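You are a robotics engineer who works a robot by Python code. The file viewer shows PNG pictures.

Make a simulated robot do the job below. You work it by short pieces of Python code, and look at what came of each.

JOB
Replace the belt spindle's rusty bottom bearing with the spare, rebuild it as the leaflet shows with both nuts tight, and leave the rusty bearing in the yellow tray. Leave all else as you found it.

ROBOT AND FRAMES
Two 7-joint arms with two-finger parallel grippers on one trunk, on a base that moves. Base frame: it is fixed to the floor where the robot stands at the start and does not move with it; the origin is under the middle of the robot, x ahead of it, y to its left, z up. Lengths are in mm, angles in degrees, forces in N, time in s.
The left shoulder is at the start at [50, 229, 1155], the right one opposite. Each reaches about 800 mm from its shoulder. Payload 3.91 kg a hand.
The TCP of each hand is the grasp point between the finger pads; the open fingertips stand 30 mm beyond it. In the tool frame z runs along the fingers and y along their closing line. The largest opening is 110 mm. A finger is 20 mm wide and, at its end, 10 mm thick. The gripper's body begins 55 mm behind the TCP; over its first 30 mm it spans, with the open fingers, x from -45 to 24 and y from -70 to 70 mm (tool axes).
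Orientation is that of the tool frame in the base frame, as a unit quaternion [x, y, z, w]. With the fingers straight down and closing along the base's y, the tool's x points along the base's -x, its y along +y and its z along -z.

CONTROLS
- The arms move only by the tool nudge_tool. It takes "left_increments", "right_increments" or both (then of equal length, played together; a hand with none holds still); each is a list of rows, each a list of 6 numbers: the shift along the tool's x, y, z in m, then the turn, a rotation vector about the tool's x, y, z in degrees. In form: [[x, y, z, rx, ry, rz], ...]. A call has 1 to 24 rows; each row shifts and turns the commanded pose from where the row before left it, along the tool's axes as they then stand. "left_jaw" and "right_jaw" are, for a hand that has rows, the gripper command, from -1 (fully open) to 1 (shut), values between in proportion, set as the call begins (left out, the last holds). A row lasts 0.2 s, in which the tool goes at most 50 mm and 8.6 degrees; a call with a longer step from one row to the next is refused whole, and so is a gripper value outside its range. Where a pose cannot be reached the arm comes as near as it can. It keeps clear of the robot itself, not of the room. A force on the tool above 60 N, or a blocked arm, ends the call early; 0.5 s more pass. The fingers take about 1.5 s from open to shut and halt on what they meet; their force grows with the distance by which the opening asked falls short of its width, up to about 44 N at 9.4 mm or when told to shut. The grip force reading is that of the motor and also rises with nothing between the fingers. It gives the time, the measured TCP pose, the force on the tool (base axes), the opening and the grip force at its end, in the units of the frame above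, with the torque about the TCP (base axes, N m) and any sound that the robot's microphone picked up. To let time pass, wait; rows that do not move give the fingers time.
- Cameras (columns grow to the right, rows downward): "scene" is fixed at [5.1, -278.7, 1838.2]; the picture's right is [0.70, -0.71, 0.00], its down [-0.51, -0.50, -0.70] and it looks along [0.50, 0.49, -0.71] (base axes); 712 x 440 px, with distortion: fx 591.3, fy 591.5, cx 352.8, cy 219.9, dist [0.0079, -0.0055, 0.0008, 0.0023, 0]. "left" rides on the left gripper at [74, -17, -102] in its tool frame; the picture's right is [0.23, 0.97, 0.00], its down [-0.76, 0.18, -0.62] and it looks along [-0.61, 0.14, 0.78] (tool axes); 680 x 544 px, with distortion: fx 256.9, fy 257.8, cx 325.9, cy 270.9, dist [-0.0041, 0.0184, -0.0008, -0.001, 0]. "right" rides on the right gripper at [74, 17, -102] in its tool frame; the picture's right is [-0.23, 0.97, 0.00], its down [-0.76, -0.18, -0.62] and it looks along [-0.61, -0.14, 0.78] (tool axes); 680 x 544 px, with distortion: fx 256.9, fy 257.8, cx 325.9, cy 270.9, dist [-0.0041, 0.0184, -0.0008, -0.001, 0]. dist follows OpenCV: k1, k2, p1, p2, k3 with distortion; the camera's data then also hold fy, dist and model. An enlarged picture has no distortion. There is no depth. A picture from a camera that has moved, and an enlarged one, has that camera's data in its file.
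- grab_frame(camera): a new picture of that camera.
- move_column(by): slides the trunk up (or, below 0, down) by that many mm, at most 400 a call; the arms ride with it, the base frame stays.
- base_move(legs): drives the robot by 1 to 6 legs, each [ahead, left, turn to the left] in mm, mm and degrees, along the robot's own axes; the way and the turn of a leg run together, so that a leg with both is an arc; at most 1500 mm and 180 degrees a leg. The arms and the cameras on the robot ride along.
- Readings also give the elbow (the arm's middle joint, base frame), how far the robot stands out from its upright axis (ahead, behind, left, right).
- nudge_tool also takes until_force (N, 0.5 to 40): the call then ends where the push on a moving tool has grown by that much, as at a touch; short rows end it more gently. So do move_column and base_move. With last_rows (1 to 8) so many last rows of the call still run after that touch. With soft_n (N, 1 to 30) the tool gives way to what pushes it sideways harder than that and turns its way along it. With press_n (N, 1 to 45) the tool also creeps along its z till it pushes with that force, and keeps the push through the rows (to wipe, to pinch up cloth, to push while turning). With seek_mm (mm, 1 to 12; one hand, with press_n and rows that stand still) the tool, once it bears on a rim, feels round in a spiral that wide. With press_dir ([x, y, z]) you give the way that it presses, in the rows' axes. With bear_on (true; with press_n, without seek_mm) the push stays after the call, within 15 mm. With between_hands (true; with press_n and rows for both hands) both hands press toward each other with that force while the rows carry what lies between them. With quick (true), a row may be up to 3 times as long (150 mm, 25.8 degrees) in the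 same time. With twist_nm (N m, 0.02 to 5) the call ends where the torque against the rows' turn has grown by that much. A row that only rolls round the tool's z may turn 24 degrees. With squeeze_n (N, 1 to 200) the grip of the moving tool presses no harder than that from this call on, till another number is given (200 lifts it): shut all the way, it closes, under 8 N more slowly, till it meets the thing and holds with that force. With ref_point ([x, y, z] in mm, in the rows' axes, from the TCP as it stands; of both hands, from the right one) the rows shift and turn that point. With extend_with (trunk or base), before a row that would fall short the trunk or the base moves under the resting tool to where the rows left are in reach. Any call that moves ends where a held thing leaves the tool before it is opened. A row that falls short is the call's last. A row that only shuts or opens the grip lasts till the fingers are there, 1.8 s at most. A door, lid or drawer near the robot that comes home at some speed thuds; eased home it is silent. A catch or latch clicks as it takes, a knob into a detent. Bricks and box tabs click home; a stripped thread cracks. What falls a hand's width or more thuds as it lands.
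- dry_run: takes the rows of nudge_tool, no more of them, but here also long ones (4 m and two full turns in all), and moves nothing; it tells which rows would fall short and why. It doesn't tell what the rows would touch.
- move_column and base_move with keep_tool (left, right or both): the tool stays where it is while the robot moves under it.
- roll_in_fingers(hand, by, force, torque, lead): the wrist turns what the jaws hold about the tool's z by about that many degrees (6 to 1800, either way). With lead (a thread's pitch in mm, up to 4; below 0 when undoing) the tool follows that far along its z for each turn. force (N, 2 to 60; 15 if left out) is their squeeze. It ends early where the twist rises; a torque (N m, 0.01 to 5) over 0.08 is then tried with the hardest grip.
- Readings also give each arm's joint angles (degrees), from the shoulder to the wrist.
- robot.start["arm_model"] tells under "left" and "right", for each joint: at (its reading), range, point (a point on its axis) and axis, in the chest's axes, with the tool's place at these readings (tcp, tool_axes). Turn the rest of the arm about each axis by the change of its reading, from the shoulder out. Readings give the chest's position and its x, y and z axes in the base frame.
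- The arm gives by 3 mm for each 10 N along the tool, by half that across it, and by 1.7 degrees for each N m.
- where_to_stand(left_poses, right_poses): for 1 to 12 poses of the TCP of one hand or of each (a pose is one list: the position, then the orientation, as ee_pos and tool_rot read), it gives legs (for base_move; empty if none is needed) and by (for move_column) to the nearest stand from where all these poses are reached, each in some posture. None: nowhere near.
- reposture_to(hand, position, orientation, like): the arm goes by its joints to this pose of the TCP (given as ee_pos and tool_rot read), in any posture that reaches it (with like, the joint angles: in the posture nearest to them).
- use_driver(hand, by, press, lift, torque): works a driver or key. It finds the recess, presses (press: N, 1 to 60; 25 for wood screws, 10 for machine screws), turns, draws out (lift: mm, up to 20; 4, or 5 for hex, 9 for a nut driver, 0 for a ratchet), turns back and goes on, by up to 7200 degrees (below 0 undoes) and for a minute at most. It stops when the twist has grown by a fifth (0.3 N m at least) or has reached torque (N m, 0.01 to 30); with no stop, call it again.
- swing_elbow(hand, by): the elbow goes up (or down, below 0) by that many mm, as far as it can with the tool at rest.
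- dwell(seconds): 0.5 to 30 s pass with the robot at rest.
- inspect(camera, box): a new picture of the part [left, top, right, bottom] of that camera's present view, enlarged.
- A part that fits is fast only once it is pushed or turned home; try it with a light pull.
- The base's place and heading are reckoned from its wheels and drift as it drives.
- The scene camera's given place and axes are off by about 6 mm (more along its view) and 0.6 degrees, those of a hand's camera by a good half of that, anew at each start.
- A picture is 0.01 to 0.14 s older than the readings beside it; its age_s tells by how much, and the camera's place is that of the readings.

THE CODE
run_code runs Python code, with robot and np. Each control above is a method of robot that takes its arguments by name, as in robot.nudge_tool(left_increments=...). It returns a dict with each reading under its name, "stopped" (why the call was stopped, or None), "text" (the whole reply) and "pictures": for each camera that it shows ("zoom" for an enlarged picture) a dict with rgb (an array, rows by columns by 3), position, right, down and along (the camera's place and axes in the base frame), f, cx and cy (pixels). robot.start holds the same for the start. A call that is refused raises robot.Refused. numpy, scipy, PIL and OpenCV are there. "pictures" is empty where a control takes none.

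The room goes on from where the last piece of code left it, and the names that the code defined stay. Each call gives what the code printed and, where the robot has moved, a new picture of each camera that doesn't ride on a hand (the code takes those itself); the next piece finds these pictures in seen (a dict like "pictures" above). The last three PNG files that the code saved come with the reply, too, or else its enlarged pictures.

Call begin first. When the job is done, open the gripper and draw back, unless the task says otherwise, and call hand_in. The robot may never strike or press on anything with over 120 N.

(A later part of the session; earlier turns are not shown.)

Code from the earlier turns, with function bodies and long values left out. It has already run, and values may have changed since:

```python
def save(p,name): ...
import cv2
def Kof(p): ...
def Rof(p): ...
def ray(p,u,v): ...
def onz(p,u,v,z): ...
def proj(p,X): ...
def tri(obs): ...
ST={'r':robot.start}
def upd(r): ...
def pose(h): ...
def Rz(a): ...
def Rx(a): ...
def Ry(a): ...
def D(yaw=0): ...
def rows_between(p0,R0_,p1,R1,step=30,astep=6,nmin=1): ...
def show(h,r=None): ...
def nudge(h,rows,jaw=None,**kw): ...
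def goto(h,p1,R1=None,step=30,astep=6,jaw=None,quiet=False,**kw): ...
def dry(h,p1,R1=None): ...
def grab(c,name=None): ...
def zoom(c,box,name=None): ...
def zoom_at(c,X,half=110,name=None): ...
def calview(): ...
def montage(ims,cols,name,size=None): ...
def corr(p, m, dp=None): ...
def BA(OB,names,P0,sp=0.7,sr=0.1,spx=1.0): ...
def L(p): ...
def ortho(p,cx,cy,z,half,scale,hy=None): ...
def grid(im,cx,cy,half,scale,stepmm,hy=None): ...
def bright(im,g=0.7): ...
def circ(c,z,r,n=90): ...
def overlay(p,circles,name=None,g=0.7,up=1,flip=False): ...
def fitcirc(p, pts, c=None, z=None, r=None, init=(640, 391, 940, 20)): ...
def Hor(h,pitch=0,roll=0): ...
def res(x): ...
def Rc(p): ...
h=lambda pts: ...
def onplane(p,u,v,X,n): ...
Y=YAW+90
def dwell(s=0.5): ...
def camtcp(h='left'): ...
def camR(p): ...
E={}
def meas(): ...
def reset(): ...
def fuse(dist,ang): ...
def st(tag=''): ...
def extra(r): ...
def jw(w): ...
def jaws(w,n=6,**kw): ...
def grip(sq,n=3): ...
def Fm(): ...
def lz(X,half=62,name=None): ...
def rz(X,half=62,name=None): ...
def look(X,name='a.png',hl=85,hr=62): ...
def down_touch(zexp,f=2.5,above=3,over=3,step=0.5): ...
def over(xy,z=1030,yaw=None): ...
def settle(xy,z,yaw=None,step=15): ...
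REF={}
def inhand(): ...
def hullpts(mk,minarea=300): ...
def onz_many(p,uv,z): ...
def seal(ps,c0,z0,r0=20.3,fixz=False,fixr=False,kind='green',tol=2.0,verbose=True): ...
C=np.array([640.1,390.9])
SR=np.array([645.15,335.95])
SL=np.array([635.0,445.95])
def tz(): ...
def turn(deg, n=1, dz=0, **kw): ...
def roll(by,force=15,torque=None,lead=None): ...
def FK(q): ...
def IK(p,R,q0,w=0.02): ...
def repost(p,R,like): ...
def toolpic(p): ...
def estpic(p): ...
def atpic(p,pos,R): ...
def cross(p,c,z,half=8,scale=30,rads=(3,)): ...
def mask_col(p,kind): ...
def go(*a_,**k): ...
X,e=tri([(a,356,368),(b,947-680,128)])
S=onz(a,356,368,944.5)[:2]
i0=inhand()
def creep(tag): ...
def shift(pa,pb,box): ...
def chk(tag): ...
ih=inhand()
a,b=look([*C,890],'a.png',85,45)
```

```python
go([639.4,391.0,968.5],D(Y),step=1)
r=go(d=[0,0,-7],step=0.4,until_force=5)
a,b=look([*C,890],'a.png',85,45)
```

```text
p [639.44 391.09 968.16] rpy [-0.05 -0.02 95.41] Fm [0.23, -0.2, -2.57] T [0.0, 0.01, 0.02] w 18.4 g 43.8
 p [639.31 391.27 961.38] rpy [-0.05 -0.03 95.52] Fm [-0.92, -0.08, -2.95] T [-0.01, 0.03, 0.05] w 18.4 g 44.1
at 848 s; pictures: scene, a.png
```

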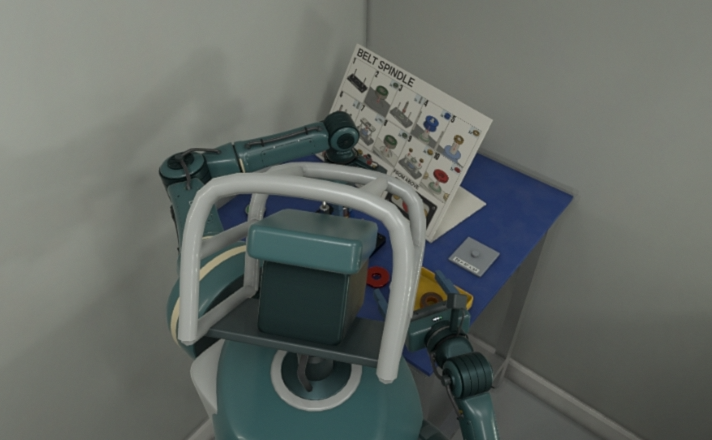

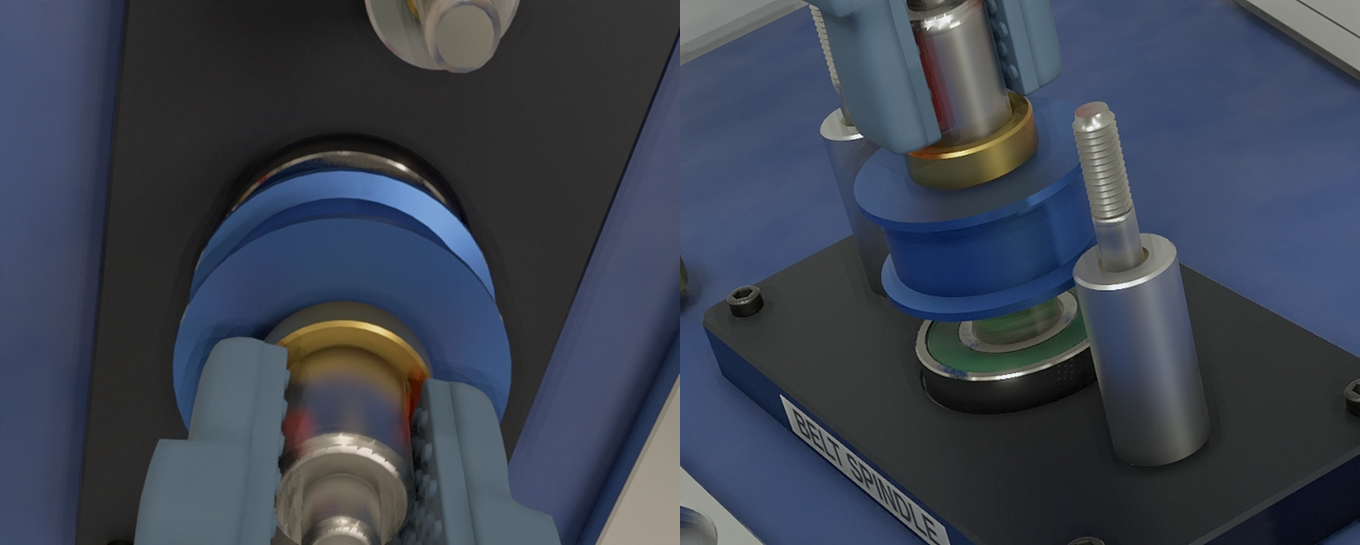

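```python
r=go(d=[-0.1,0,-12],step=0.5,until_force=8)
zs=E['p'][2]
if zs<954:
    jaws(36); settle(C,1000)
    a,b=look([*C,915],'a.png',110,62)
    montage([bright(REF['shaft_on'][0]['rgb'],.75),bright(a['rgb'],.75)],2,'b.png')
else: a,b=look([*C,890],'a.png',85,45)
```

```text
>> stopped in row 24 (left hand): the force on the tool changed by as much as was asked; the commanded pose now lies on the row's line, as far along as the tool got ["stopped in row 24 (left hand): the force on the tool changed by as much as was asked; the commanded pose now lies on the row's line, as far along as the tool got"]
 p [638.56 391.52 952.86] rpy [-0.05 -0.28 95.17] Fm [-0.09, 0.0, -2.45] T [-0.05, 0.0, -0.02] w 18.4 g 44.1
jaws p [638.56 391.52 952.86] rpy [-0.05 -0.28 95.17] Fm [0.0, 0.09, -0.28] T [0.01, -0.02, -0.02] w 36.6 g 0.1
 p [ 640.48  391.   1000.05] rpy [ 0.05 -0.02 95.39] Fm [-0.05, -0.09, -0.29] T [0.03, 0.02, 0.0] w 36.6 g 0.0
at 858 s; pictures: scene, a.png, b.png
```

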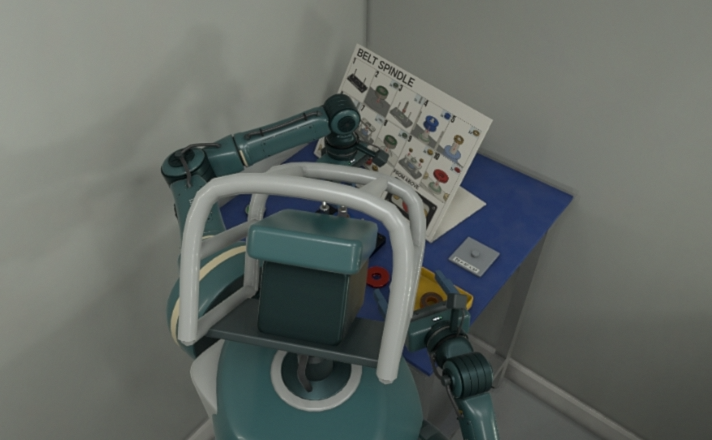

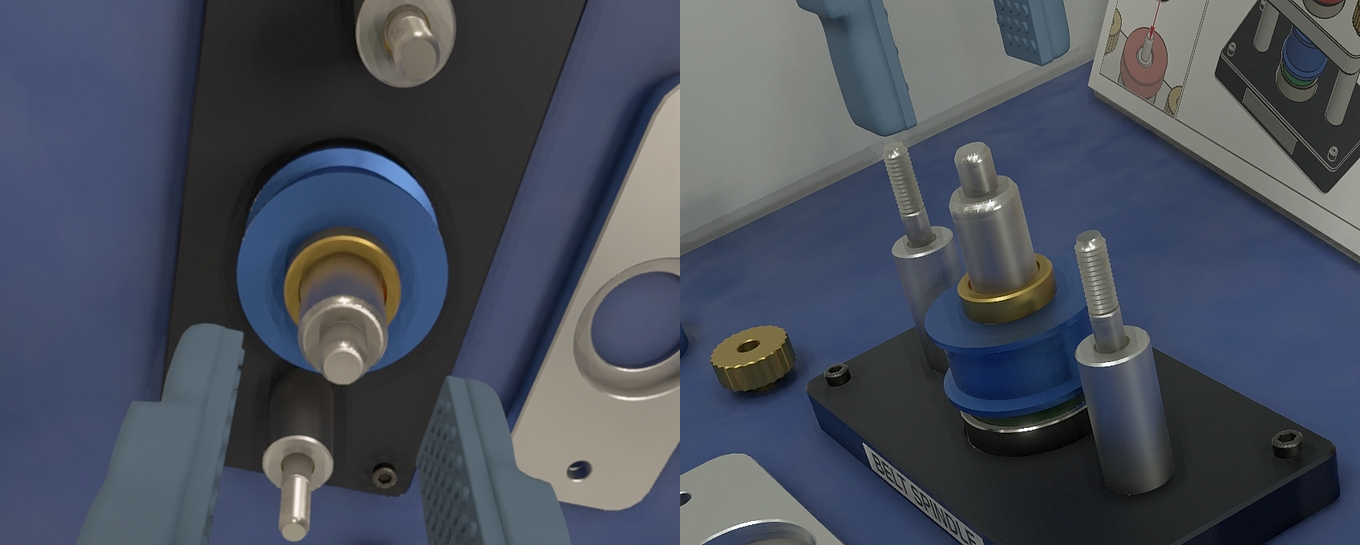

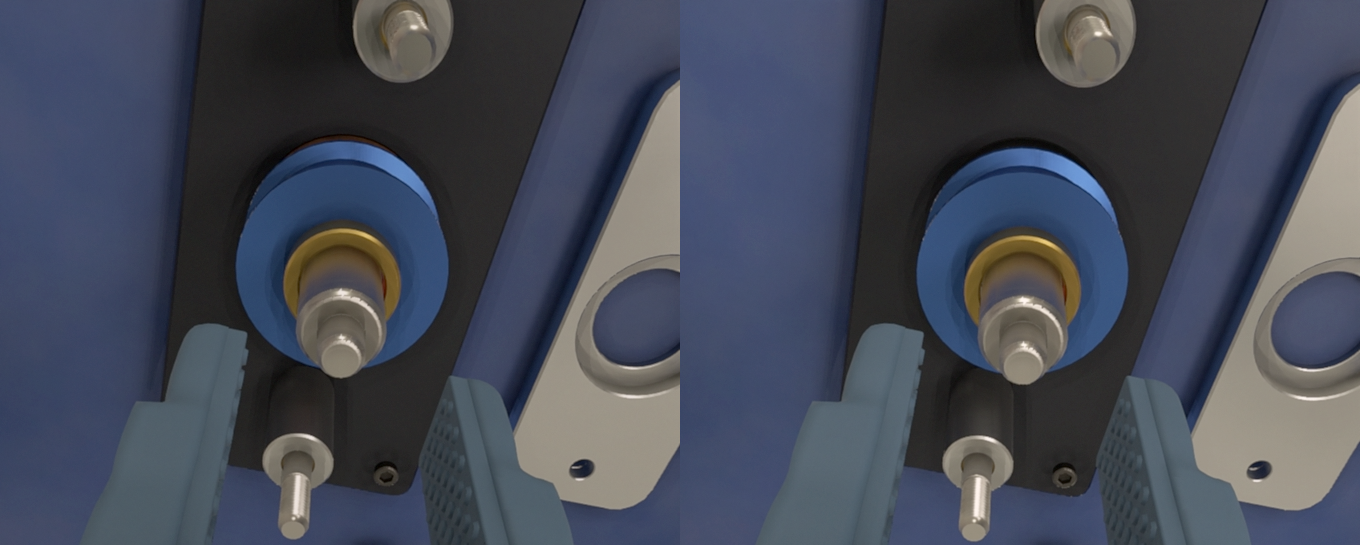

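```python
over((535.6,391.6),1010); jaws(76); settle((535.6,391.6),930); print(ST['r']['left_joint angles'],ST['r']['left_elbow'],ST['r']['stands out'])
settle((535.6,391.6),891.8,step=8); print(ST['r']['left_joint angles'],ST['r']['left_elbow'],ST['r']['stands out'])
def holes(p,name,z=-20.8):
    tp=toolpic(p); ims=[cross(tp,c,z,h_,s_,r_) for c,h_,s_,r_ in [(SR-C,8,28,(4.5,)),((0,0),28,8,(24.3,)),(SL-C,8,28,(4.5,))]]
    return ims
cur=zoom('left',[200,10,480,290])
montage(holes(REF['plate_above'][0],'')+holes(cur,''),3,'a.png')
```

```text
jaws p [ 535.84  391.71 1010.07] rpy [-0.03 -0.06 95.13] Fm [-0.19, -0.19, -0.03] T [-0.03, -0.04, 0.02] w 76.5 g 0.0
 p [535.57 391.75 929.94] rpy [-0.06  0.1  95.32] Fm [0.06, -0.07, 0.09] T [0.01, -0.02, -0.01] w 76.5 g 0.0
[65.5, 87.7, -71.8, 120.1, 86.1, -84.7, 128.0] [271.7, 536.5, 1148.1] [417.0, 295.0, 599.0, 345.0]
 p [535.75 391.17 891.94] rpy [ 0.07 -0.06 95.31] Fm [-0.25, 0.07, -0.16] T [0.0, 0.0, -0.01] w 76.5 g 0.0
[61.4, 86.0, -74.6, 118.6, 81.9, -79.6, 128.6] [280.2, 533.4, 1138.6] [417.0, 295.0, 599.0, 345.0]
at 869 s; pictures: scene, a.png
```

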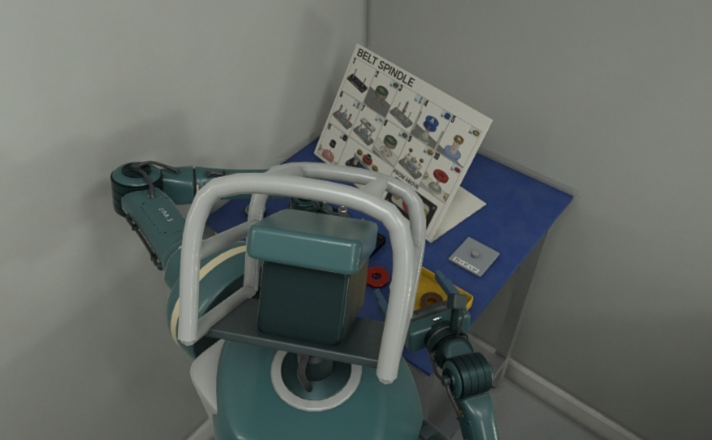

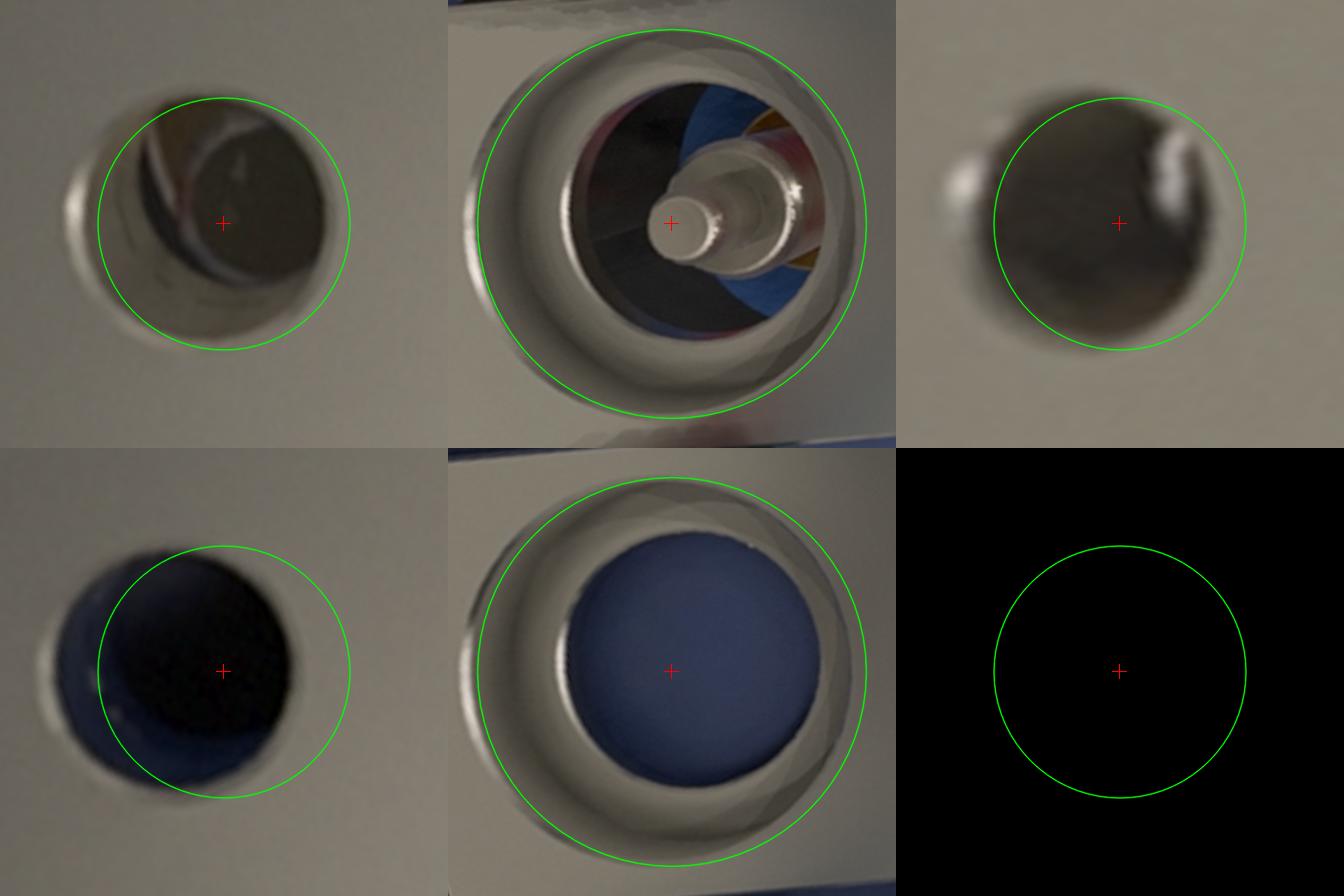

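```python
go(d=[0,1.2,-0.5])
grip(35)
go(d=[0,0,5],step=0.8)
i0=inhand(); dwell(1.5); print(shift(i0,inhand(),(250,200,480,420)))
cur=zoom('left',[180,10,510,300])
montage(holes(REF['plate_above'][0],'')+holes(cur,''),3,'a.png')
```

```text
p [535.72 392.64 891.6 ] rpy [ 0.1  -0.07 95.34] Fm [0.09, -0.22, -0.26] T [0.0, -0.01, 0.04] w 76.5 g 0.0
grip p [535.72 392.64 891.6 ] rpy [ 0.1  -0.07 95.34] Fm [0.32, -0.13, -0.01] T [0.02, 0.0, -0.01] w 57.8 g 34.9
 p [535.77 392.67 896.47] rpy [ 0.11 -0.12 95.38] Fm [0.2, 0.12, -1.67] T [-0.03, 0.0, 0.01] w 57.8 g 34.7
(0, 0, 1.0)
at 876 s; pictures: scene, a.png
```

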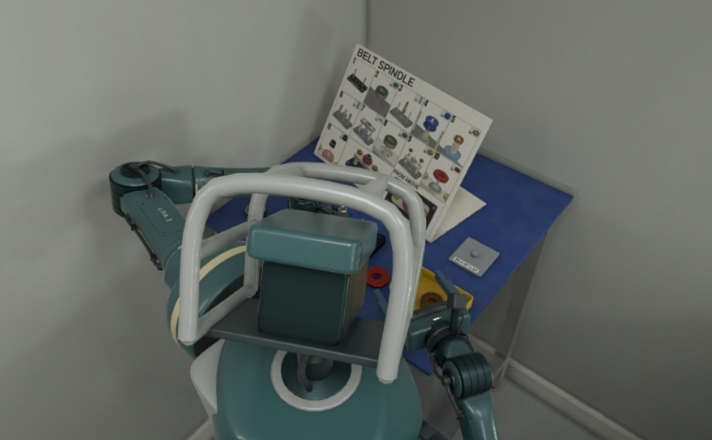

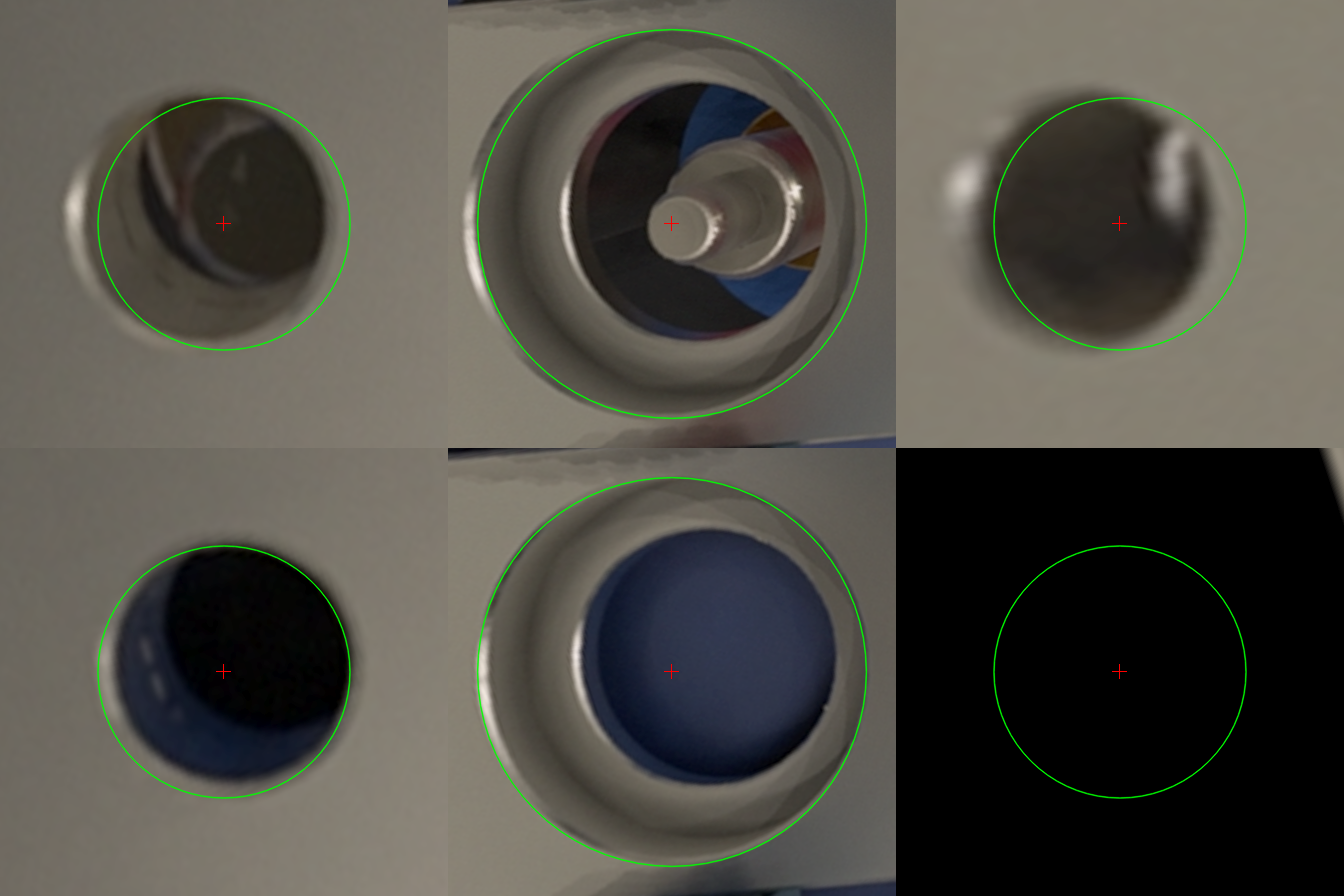

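```python
go(d=[0,0,15],step=3); go([535.7,392,1003],step=8)
T0=np.array([639.6,391.8])
go([*T0,1003],D(Y),step=8); settle(T0,990,step=4); settle(T0,979,step=3)
cur=zoom('left',[180,10,510,300]); print(shift(i0,inhand(),(250,180,480,260)))
z6=zoom('left',[320,55,434,146]); ep=estpic(z6); zt=E['p'][2]-20.8
montage([cross(ep,SR,zt,8,28,(4.5,)),cross(ep,SR,944.7,8,28,(3,))],2,'b.png')
b1=rz([*SR,947],57); b2=rz([*SL,947],57); montage([bright(b1['rgb']),bright(b2['rgb'])],2,'a.png')
```

```text
p [535.62 392.88 911.36] rpy [ 0.12 -0.12 95.39] Fm [-0.12, -0.39, -1.57] T [-0.01, 0.0, -0.02] w 57.8 g 34.3
 p [ 536.11  392.13 1002.8 ] rpy [ 0.1  -0.13 95.35] Fm [0.04, 0.02, -1.78] T [-0.01, 0.02, 0.03] w 57.8 g 34.9
 p [ 639.49  390.82 1003.93] rpy [ 0.11 -0.12 95.34] Fm [0.24, -0.15, -1.51] T [0.02, -0.02, -0.01] w 57.8 g 34.3
 p [639.7  391.65 989.66] rpy [-0.04  0.1  95.35] Fm [0.43, 0.21, -2.31] T [-0.02, -0.02, 0.01] w 57.8 g 34.7
 p [639.41 391.66 978.76] rpy [ 0.06 -0.04 95.32] Fm [-0.09, 0.07, -1.75] T [0.01, -0.02, 0.05] w 57.8 g 34.6
(-1, 1, 0.9)
at 889 s; pictures: scene, b.png, a.png
```

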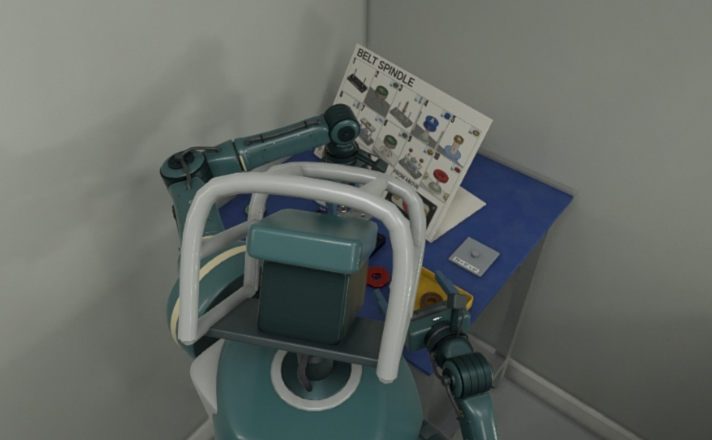

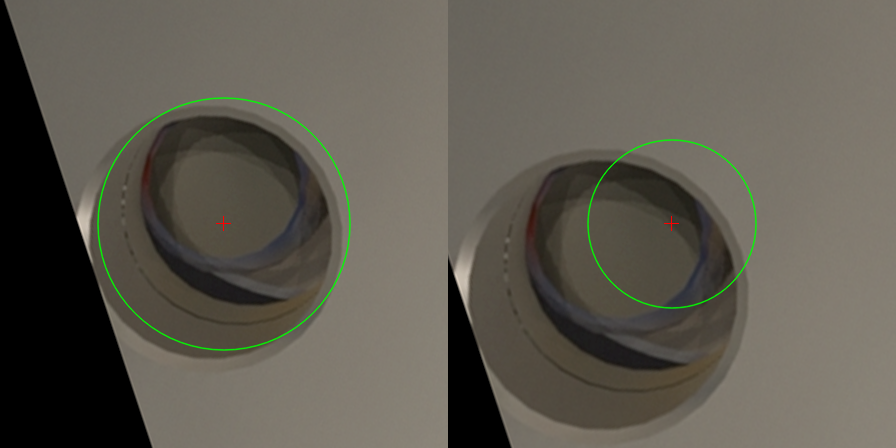

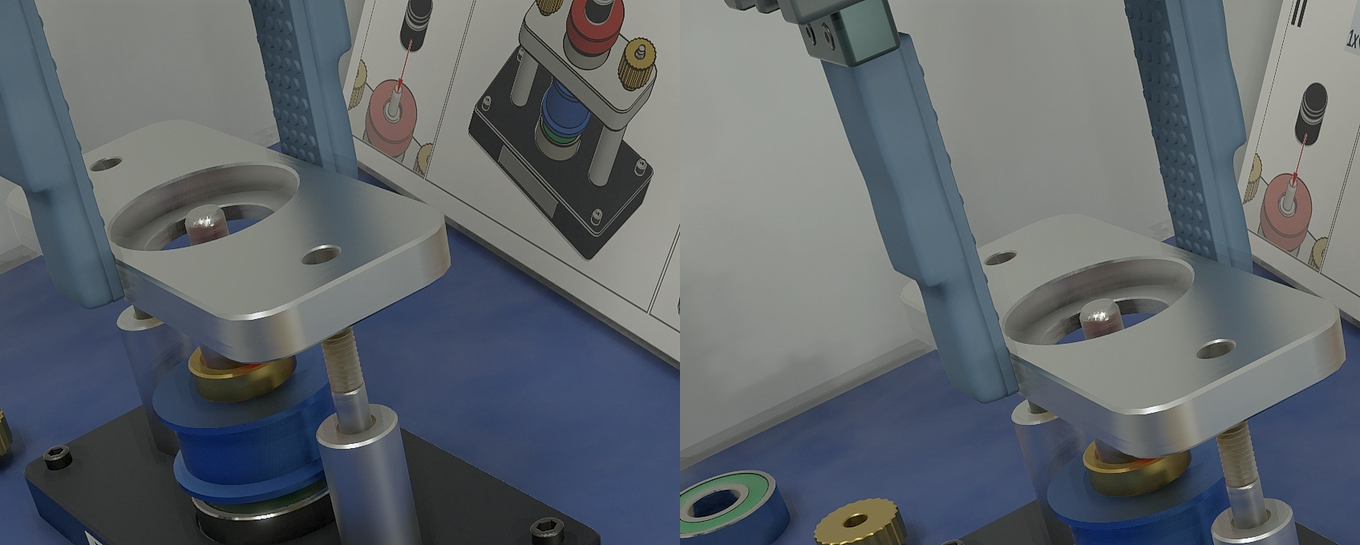

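```python
go(d=[-0.1,1.0,0])
r=go(d=[0,0,-9],step=0.4,until_force=6)
z6=zoom('left',[310,55,424,146]); save(z6,'b.png')
a,b=look([*C,935],'a.png',130,57)
```

```text
p [639.26 392.48 978.83] rpy [ 0.12 -0.08 95.33] Fm [-0.26, -0.17, -1.66] T [-0.03, 0.01, 0.04] w 57.8 g 34.6
 p [639.16 392.42 969.68] rpy [ 0.16 -0.1  95.35] Fm [-0.03, -0.38, -1.62] T [-0.02, 0.05, -0.02] w 57.8 g 34.5
at 896 s; pictures: scene, b.png, a.png
```

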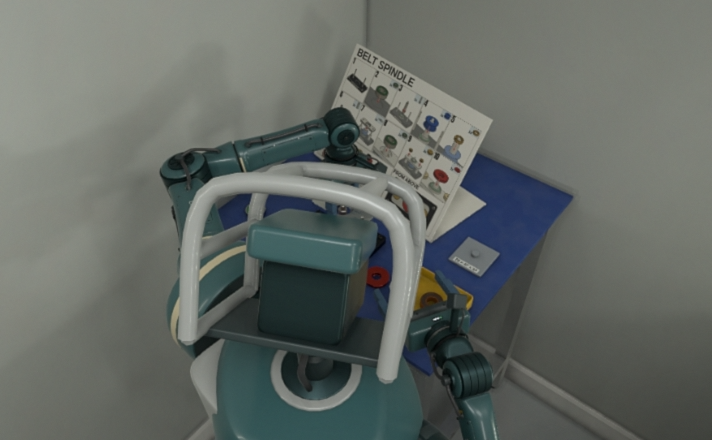

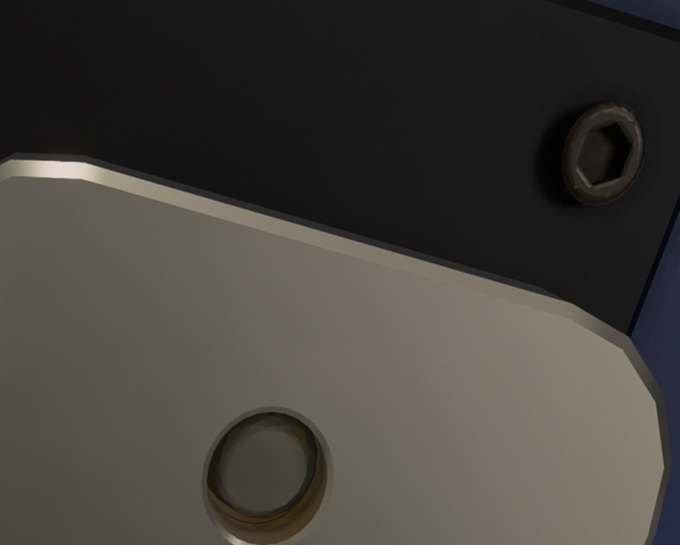

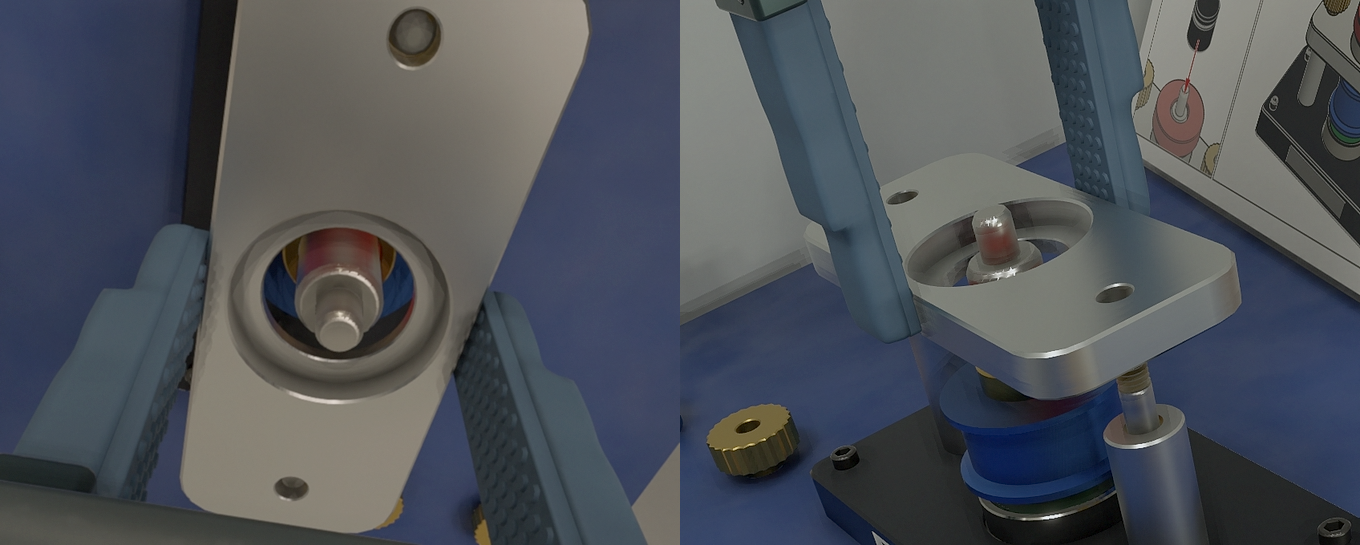

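```python
r=go(d=[0,0,-16],step=0.8,until_force=6)
if not r['stopped']: r=go(d=[0,0,-9],step=0.4,until_force=7)
if E['p'][2]<950:
    jaws(76); go(d=[0,0,10],step=5); settle(C,985)
    a,b=look([*C,930],'a.png',110,55)
    montage([bright(REF['plate_on'][0]['rgb'],.75),bright(a['rgb'],.75)],2,'b.png')
else: a,b=look([*C,935],'a.png',130,57)
```

```text
>> stopped in row 19 (left hand): the force on the tool changed by as much as was asked; the commanded pose now lies on the row's line, as far along as the tool got ["stopped in row 19 (left hand): the force on the tool changed by as much as was asked; the commanded pose now lies on the row's line, as far along as the tool got"]
 p [638.75 392.86 957.8 ] rpy [ 0.18 -0.16 95.42] Fm [0.09, -0.23, 0.35] T [-0.04, -0.03, -0.06] w 57.8 g 34.7
at 901 s; pictures: scene, a.png
```

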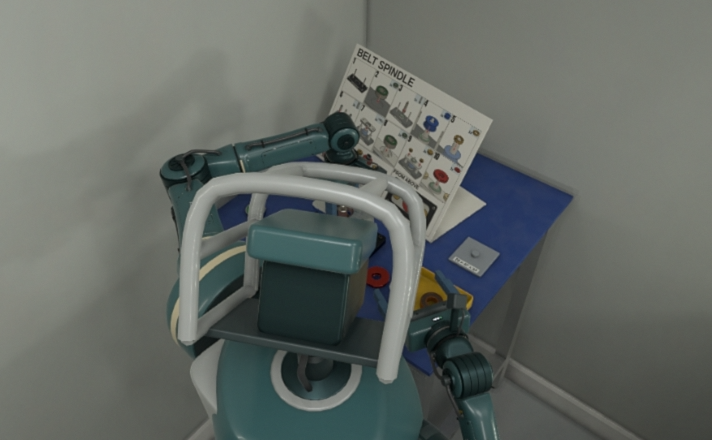

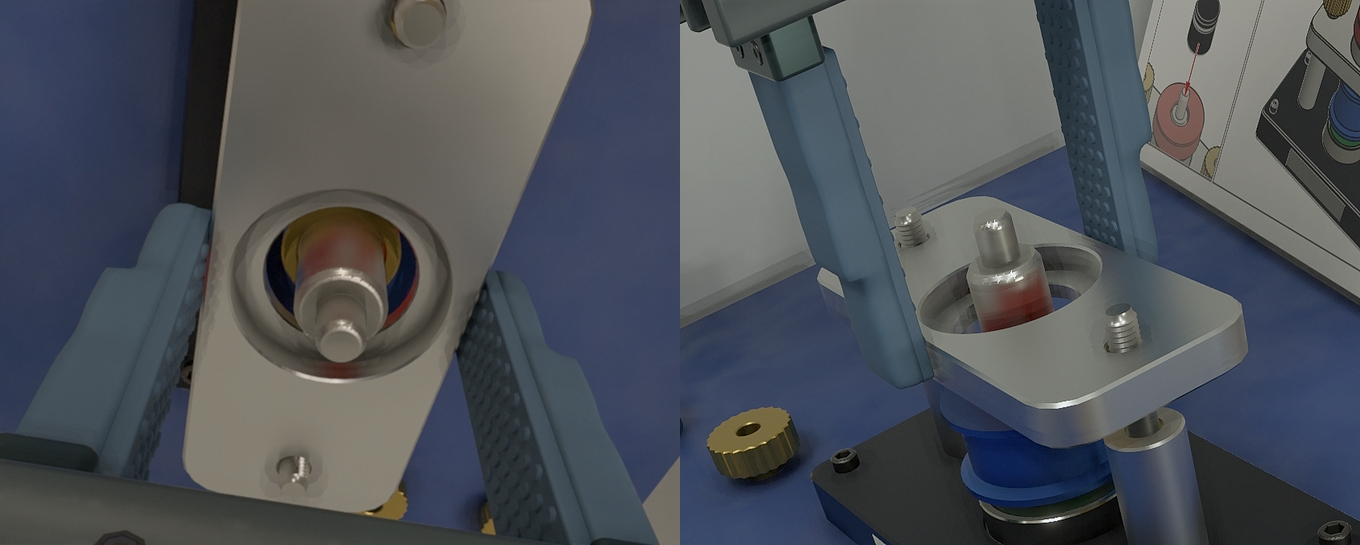

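```python
def avgFT(n=4):
    Fs=[];Ts=[]
    for i in range(n):
        r=dwell(0.5); Fs.append(r['left_mean force']); Ts.append(r['left_ft_torque'])
    return np.mean(Fs,0),np.mean(Ts,0)
print(avgFT())
go(d=[0,0,-1.0],step=0.3); print(avgFT())
z6=zoom('left',[320,65,434,156]); b1=rz([*SR,925],30); montage([bright(z6['rgb']),bright(b1['rgb'])],2,'b.png')
```

```text
(array([0.08, 0.39, 0.15]), array([-0.02,  0.  , -0.  ]))
 p [638.75 392.86 957.31] rpy [ 0.18 -0.16 95.42] Fm [0.07, 0.47, -0.05] T [-0.06, -0.03, -0.03] w 57.8 g 34.4
(array([-0.17,  0.26,  0.2 ]), array([-0.01, -0.01,  0.  ]))
at 906 s; pictures: scene, b.png
```

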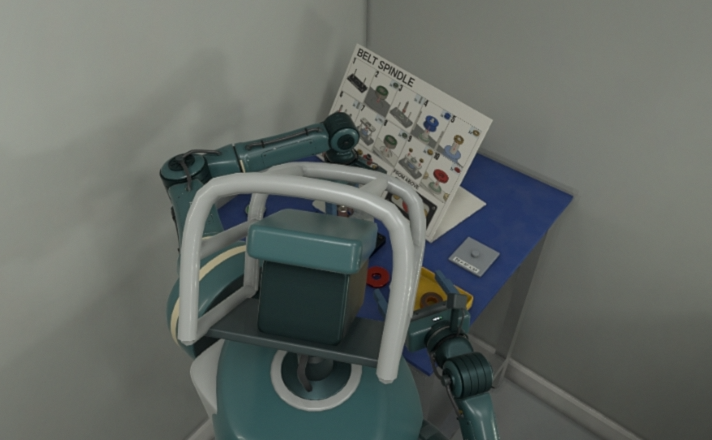

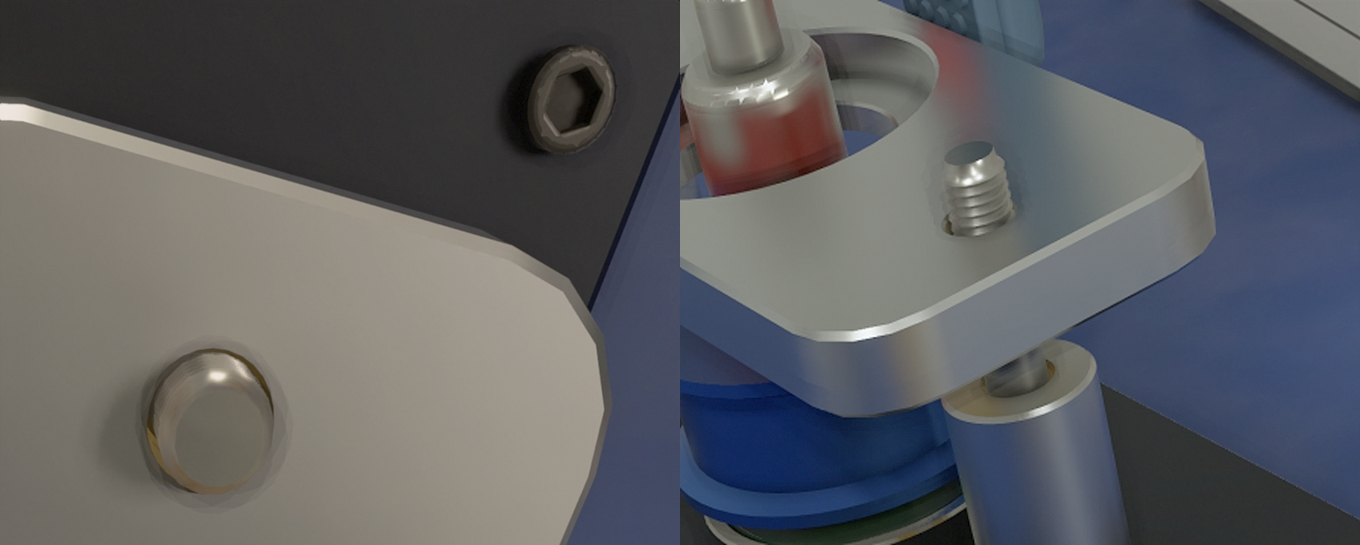

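```python
for i in range(4):
    r=nudge('left',[[0,0,0.0005,0,0,0]]*2); F,T=avgFT(2); print(F,T,meas()[0])
    if F[2]>7: break
reset(); st()
```

```text
[-0.21  0.6   4.13] [-0.02  0.01  0.  ] [638.77 392.87 957.79]
[-0.81  0.7   6.06] [ 0.    0.03 -0.01] [638.56 392.25 958.53]
[-0.73  0.48  5.86] [-0.01  0.01 -0.03] [638.56 392.25 958.53]
[-1.06  1.1   9.64] [ 0.02  0.05 -0.03] [638.53 392.21 958.52]
 p [638.52 392.21 958.52] rpy [-0.06 -0.09 95.43] Fm [-1.43, 0.8, 9.67] T [0.01, 0.06, -0.04] w 57.8 g 34.8
at 913 s; pictures: scene
```

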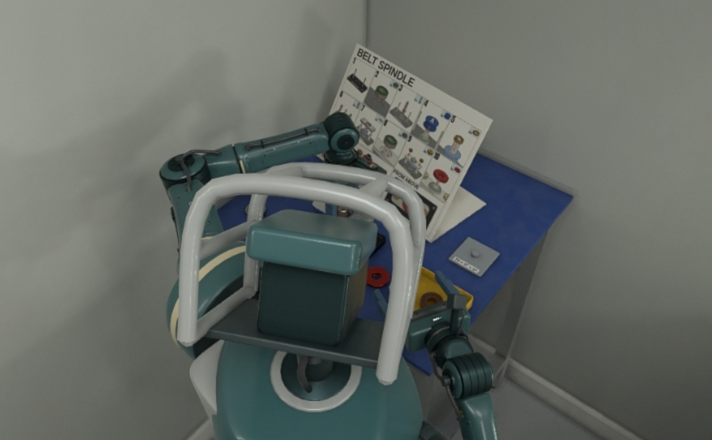

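```python
r=nudge('left',[[0,0,-0.0005,0,0,0]]*6); print(avgFT(2)); reset(); st()
now=zoom('left',[180,10,510,300])
zl=zoom('left',[260,250,374,341]); zr=zoom('left',[320,85,434,176])
zt=E['p'][2]-20.8
tp=toolpic(now)
montage(holes(cur,'')[:2]+[cross(toolpic(zl),SL-C,-20.8,8,28,(4.5,))]+holes(now,'')[:2]+[cross(toolpic(zr),SR-C,-20.8,8,28,(4.5,))],3,'a.png')
b1=rz([*SL,935],30); b2=rz([*SR,935],30); montage([bright(b1['rgb']),bright(b2['rgb'])],2,'b.png')
```

```text
(array([-0.23,  0.09,  3.81]), array([-0.03, -0.01, -0.01]))
 p [638.62 392.2  958.53] rpy [ 0.12 -0.09 95.43] Fm [-0.25, 0.27, 3.83] T [-0.01, 0.02, 0.0] w 57.8 g 35.3
at 916 s; pictures: scene, a.png, b.png
```

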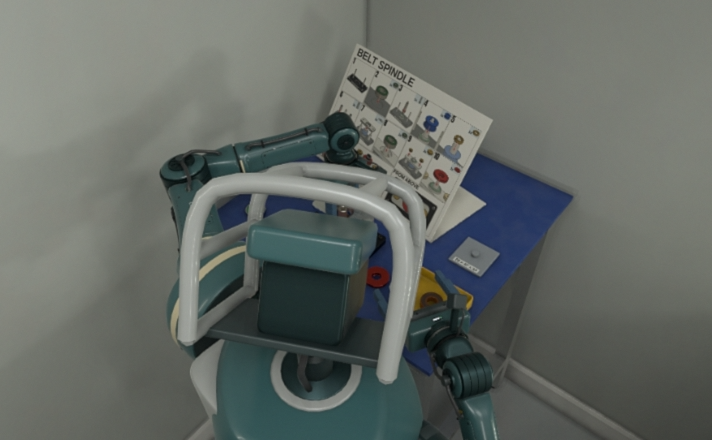

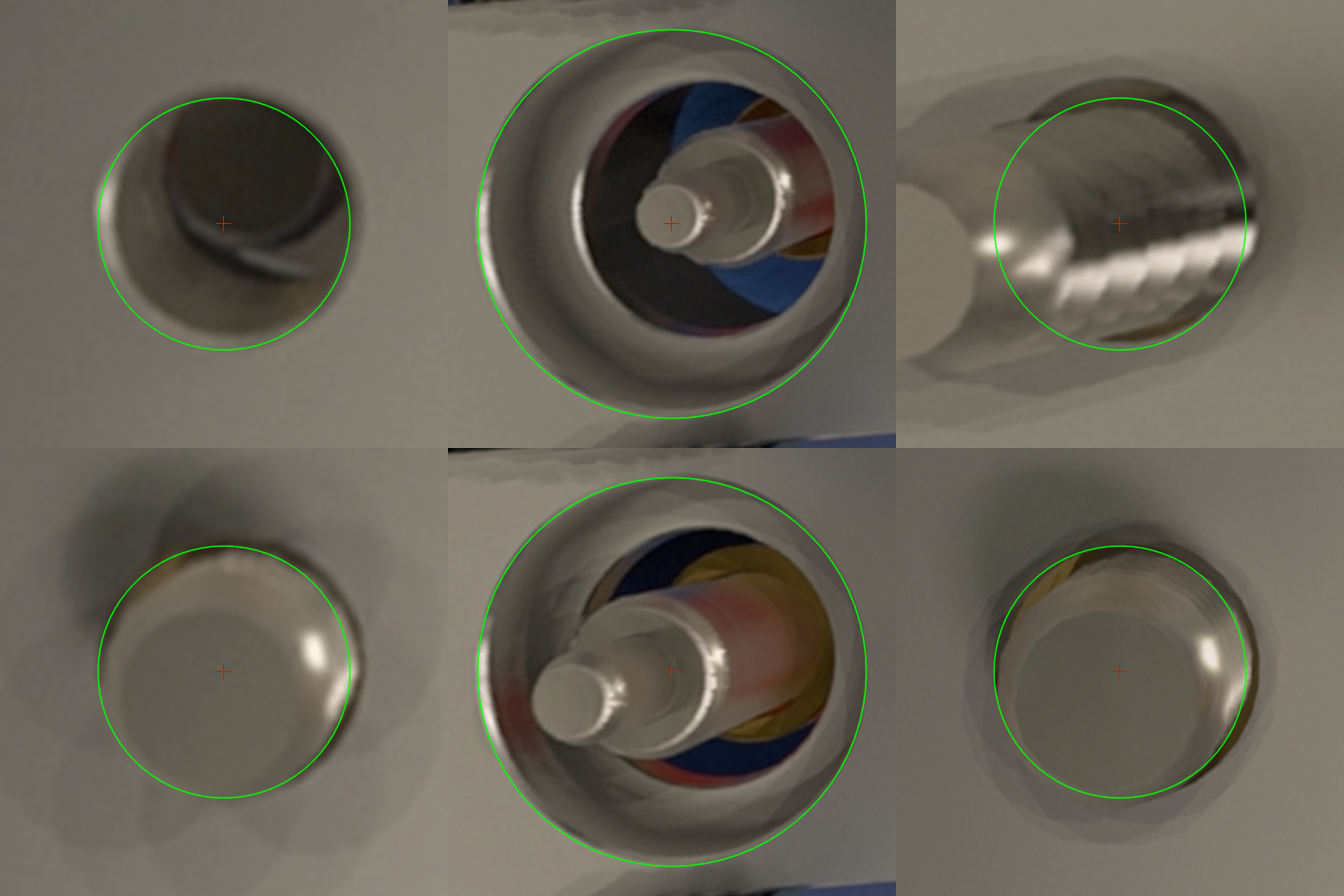

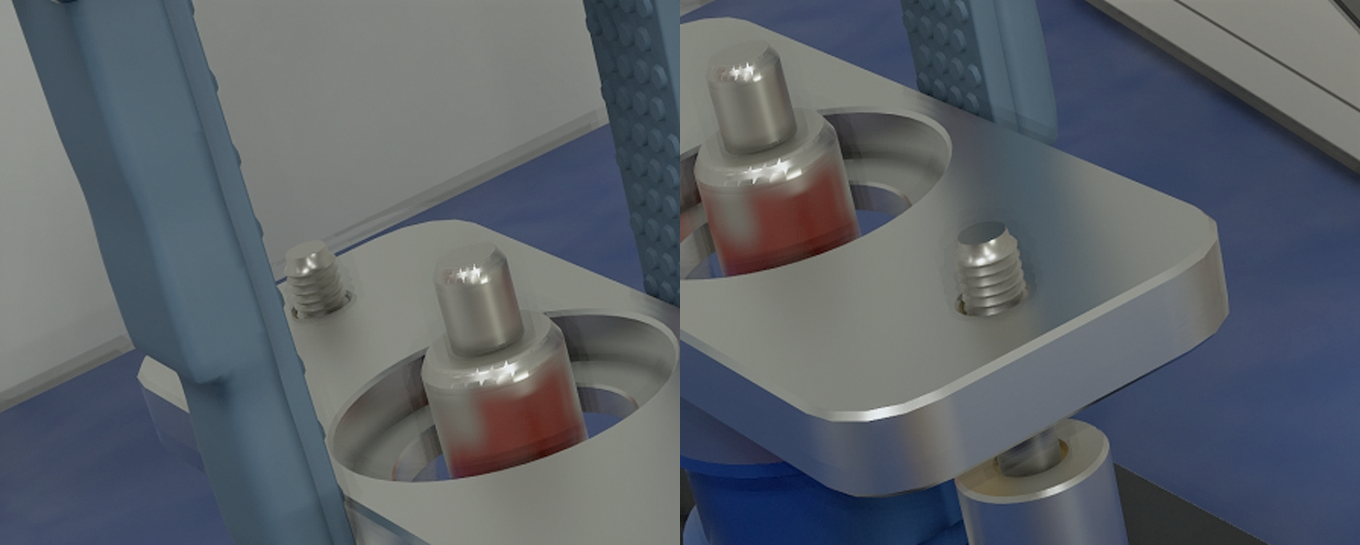

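```python
def step_(d,n=1):
    r=nudge('left',[[float(v) for v in D(Y).inv().apply(np.array(d,float)/n)/1000]+[0,0,0]]*n+[[0]*6]*5); extra(r); return np.array(r['left_mean force']),np.array(r['left_ft_torque'])
print(step_([0,0,3.5],5))
def play(ax,lim=2.5,st_=0.3,mx=2.4):
    e=np.zeros(3); e[ax]=1; pos=0; out=[]
    for sgn in (-1,1):
        while abs(pos)<mx or pos*sgn<0:
            F,T=step_(e*sgn*st_); pos+=sgn*st_; print('  ',round(pos,2),F,T)
            if F[ax]*sgn<-lim: break
        out.append(pos+F[ax]*0.15)
    mid=np.mean(out); print('ends',out,'mid',mid); F,T=step_(e*(mid-pos),2); print(F,T); return mid
play(1); play(0); reset(); st()
```

```text
(array([ 0.2 , -0.35, -2.2 ]), array([ 0.01, -0.02, -0.01]))
   -0.3 [ 0.23 -0.63 -1.66] [ 0.    0.04 -0.01]
   -0.6 [-0.07 -0.26 -1.86] [-0.01 -0.04 -0.01]
   -0.9 [-0.13 -0.44 -1.62] [0.01 0.01 0.  ]
   -1.2 [-0.54  0.16 -1.87] [0.01 0.04 0.02]
   -1.5 [-0.6   0.06 -2.2 ] [0.01 0.02 0.04]
   -1.8 [-1.18  2.15 -1.38] [0.07 0.04 0.05]
   -2.1 [-1.44  2.63 -1.2 ] [0.1  0.   0.06]
   -1.8 [-2.01  2.02 -2.06] [0.08 0.   0.11]
   -1.5 [-2.25  2.17 -2.01] [0.04 0.03 0.1 ]
   -1.2 [-0.71  0.67 -1.89] [-0.01  0.04  0.01]
   -0.9 [-0.39  0.09 -1.87] [ 0.   -0.02 -0.01]
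   -0.6 [-0.66 -2.1  -2.01] [-0.03  0.02  0.07]
   -0.3 [-0.51 -2.57 -2.04] [-0.12  0.01  0.05]
ends [np.float64(-1.7055000000000002), np.float64(-0.6854999999999998)] mid -1.1955
[-0.77 -0.82 -2.55] [-0.02  0.04  0.02]
   -0.3 [-0.79 -0.37 -1.61] [-0.04  0.01  0.04]
   -0.6 [ 0.14  0.1  -2.07] [0. 0. 0.]
   -0.9 [ 0.22  0.13 -1.68] [0.02 0.01 0.01]
   -1.2 [ 0.12  0.03 -1.71] [-0.03 -0.01 -0.02]
   -1.5 [ 2.81  0.33 -1.34] [ 0.   -0.03  0.03]
   -1.2 [ 2.37  0.23 -1.26] [-0.02 -0.05  0.09]
   -0.9 [ 1.9   1.25 -2.51] [ 0.   -0.02  0.09]
   -0.6 [ 1.97  1.39 -2.3 ] [ 0.03 -0.01  0.06]
   -0.3 [-0.3   0.72 -1.94] [ 0.02 -0.02  0.06]
   0.0 [-0.47  0.95 -2.01] [ 0.03 -0.01  0.04]
   0.3 [-0.23  0.58 -1.8 ] [-0.01 -0.01  0.  ]
   0.6 [-1.13 -0.23 -1.63] [-0.03  0.    0.06]
   0.9 [-0.58 -0.23 -2.  ] [-0.02  0.02 -0.02]
   1.2 [-0.51 -0.51 -2.  ] [0.03 0.   0.03]
   1.5 [-0.29 -0.17 -2.08] [0.01 0.05 0.02]
   1.8 [-2.09  1.18 -1.34] [0.03 0.06 0.08]
   2.1 [-2.57  1.43 -2.36] [0.02 0.05 0.11]
ends [np.float64(-1.0785), np.float64(1.7145000000000001)] mid 0.31800000000000006
[-0.93  0.37 -2.32] [-0.02  0.03  0.  ]
 p [639.78 390.71 959.6 ] rpy [ 0.23 -0.06 95.4 ] Fm [-0.36, -0.02, -1.89] T [-0.01, 0.0, 0.04] w 57.8 g 34.4
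at 960 s; pictures: scene
```

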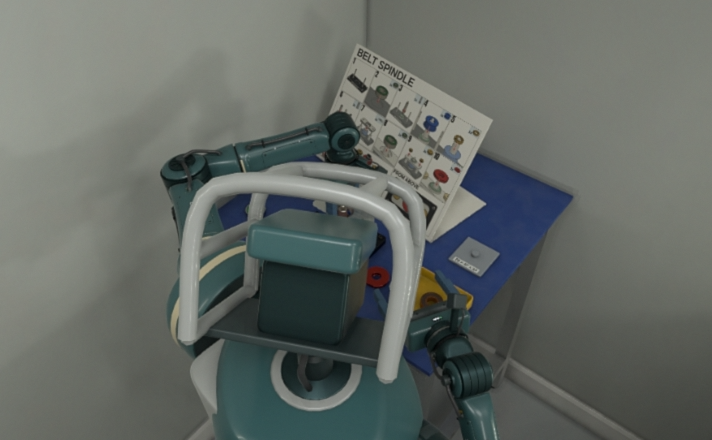

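```python
r=turn(0.3); dwell(); reset(); st()
r=go(d=[0,0,-6],step=0.4,until_force=6)
if not r['stopped']: r=go(d=[0,0,-8],step=0.4,until_force=7)
a,b=look([*C,930],'a.png',130,57)
```

```text
p [639.78 390.71 959.61] rpy [ 0.24 -0.07 95.4 ] Fm [-0.37, 0.3, -2.28] T [0.01, 0.01, 0.02] w 57.8 g 34.8
 p [639.84 391.23 953.74] rpy [ 0.23 -0.12 95.37] Fm [0.48, 0.25, -1.9] T [0.03, 0.01, -0.03] w 57.8 g 34.4
  (pose off by [-0.63  0.56  3.01] )
 p [639.22 391.78 948.71] rpy [ 0.19  0.03 95.38] Fm [0.02, 1.52, 4.29] T [-0.22, -0.02, 0.03] w 57.8 g 34.0
at 970 s; pictures: scene, a.png
```

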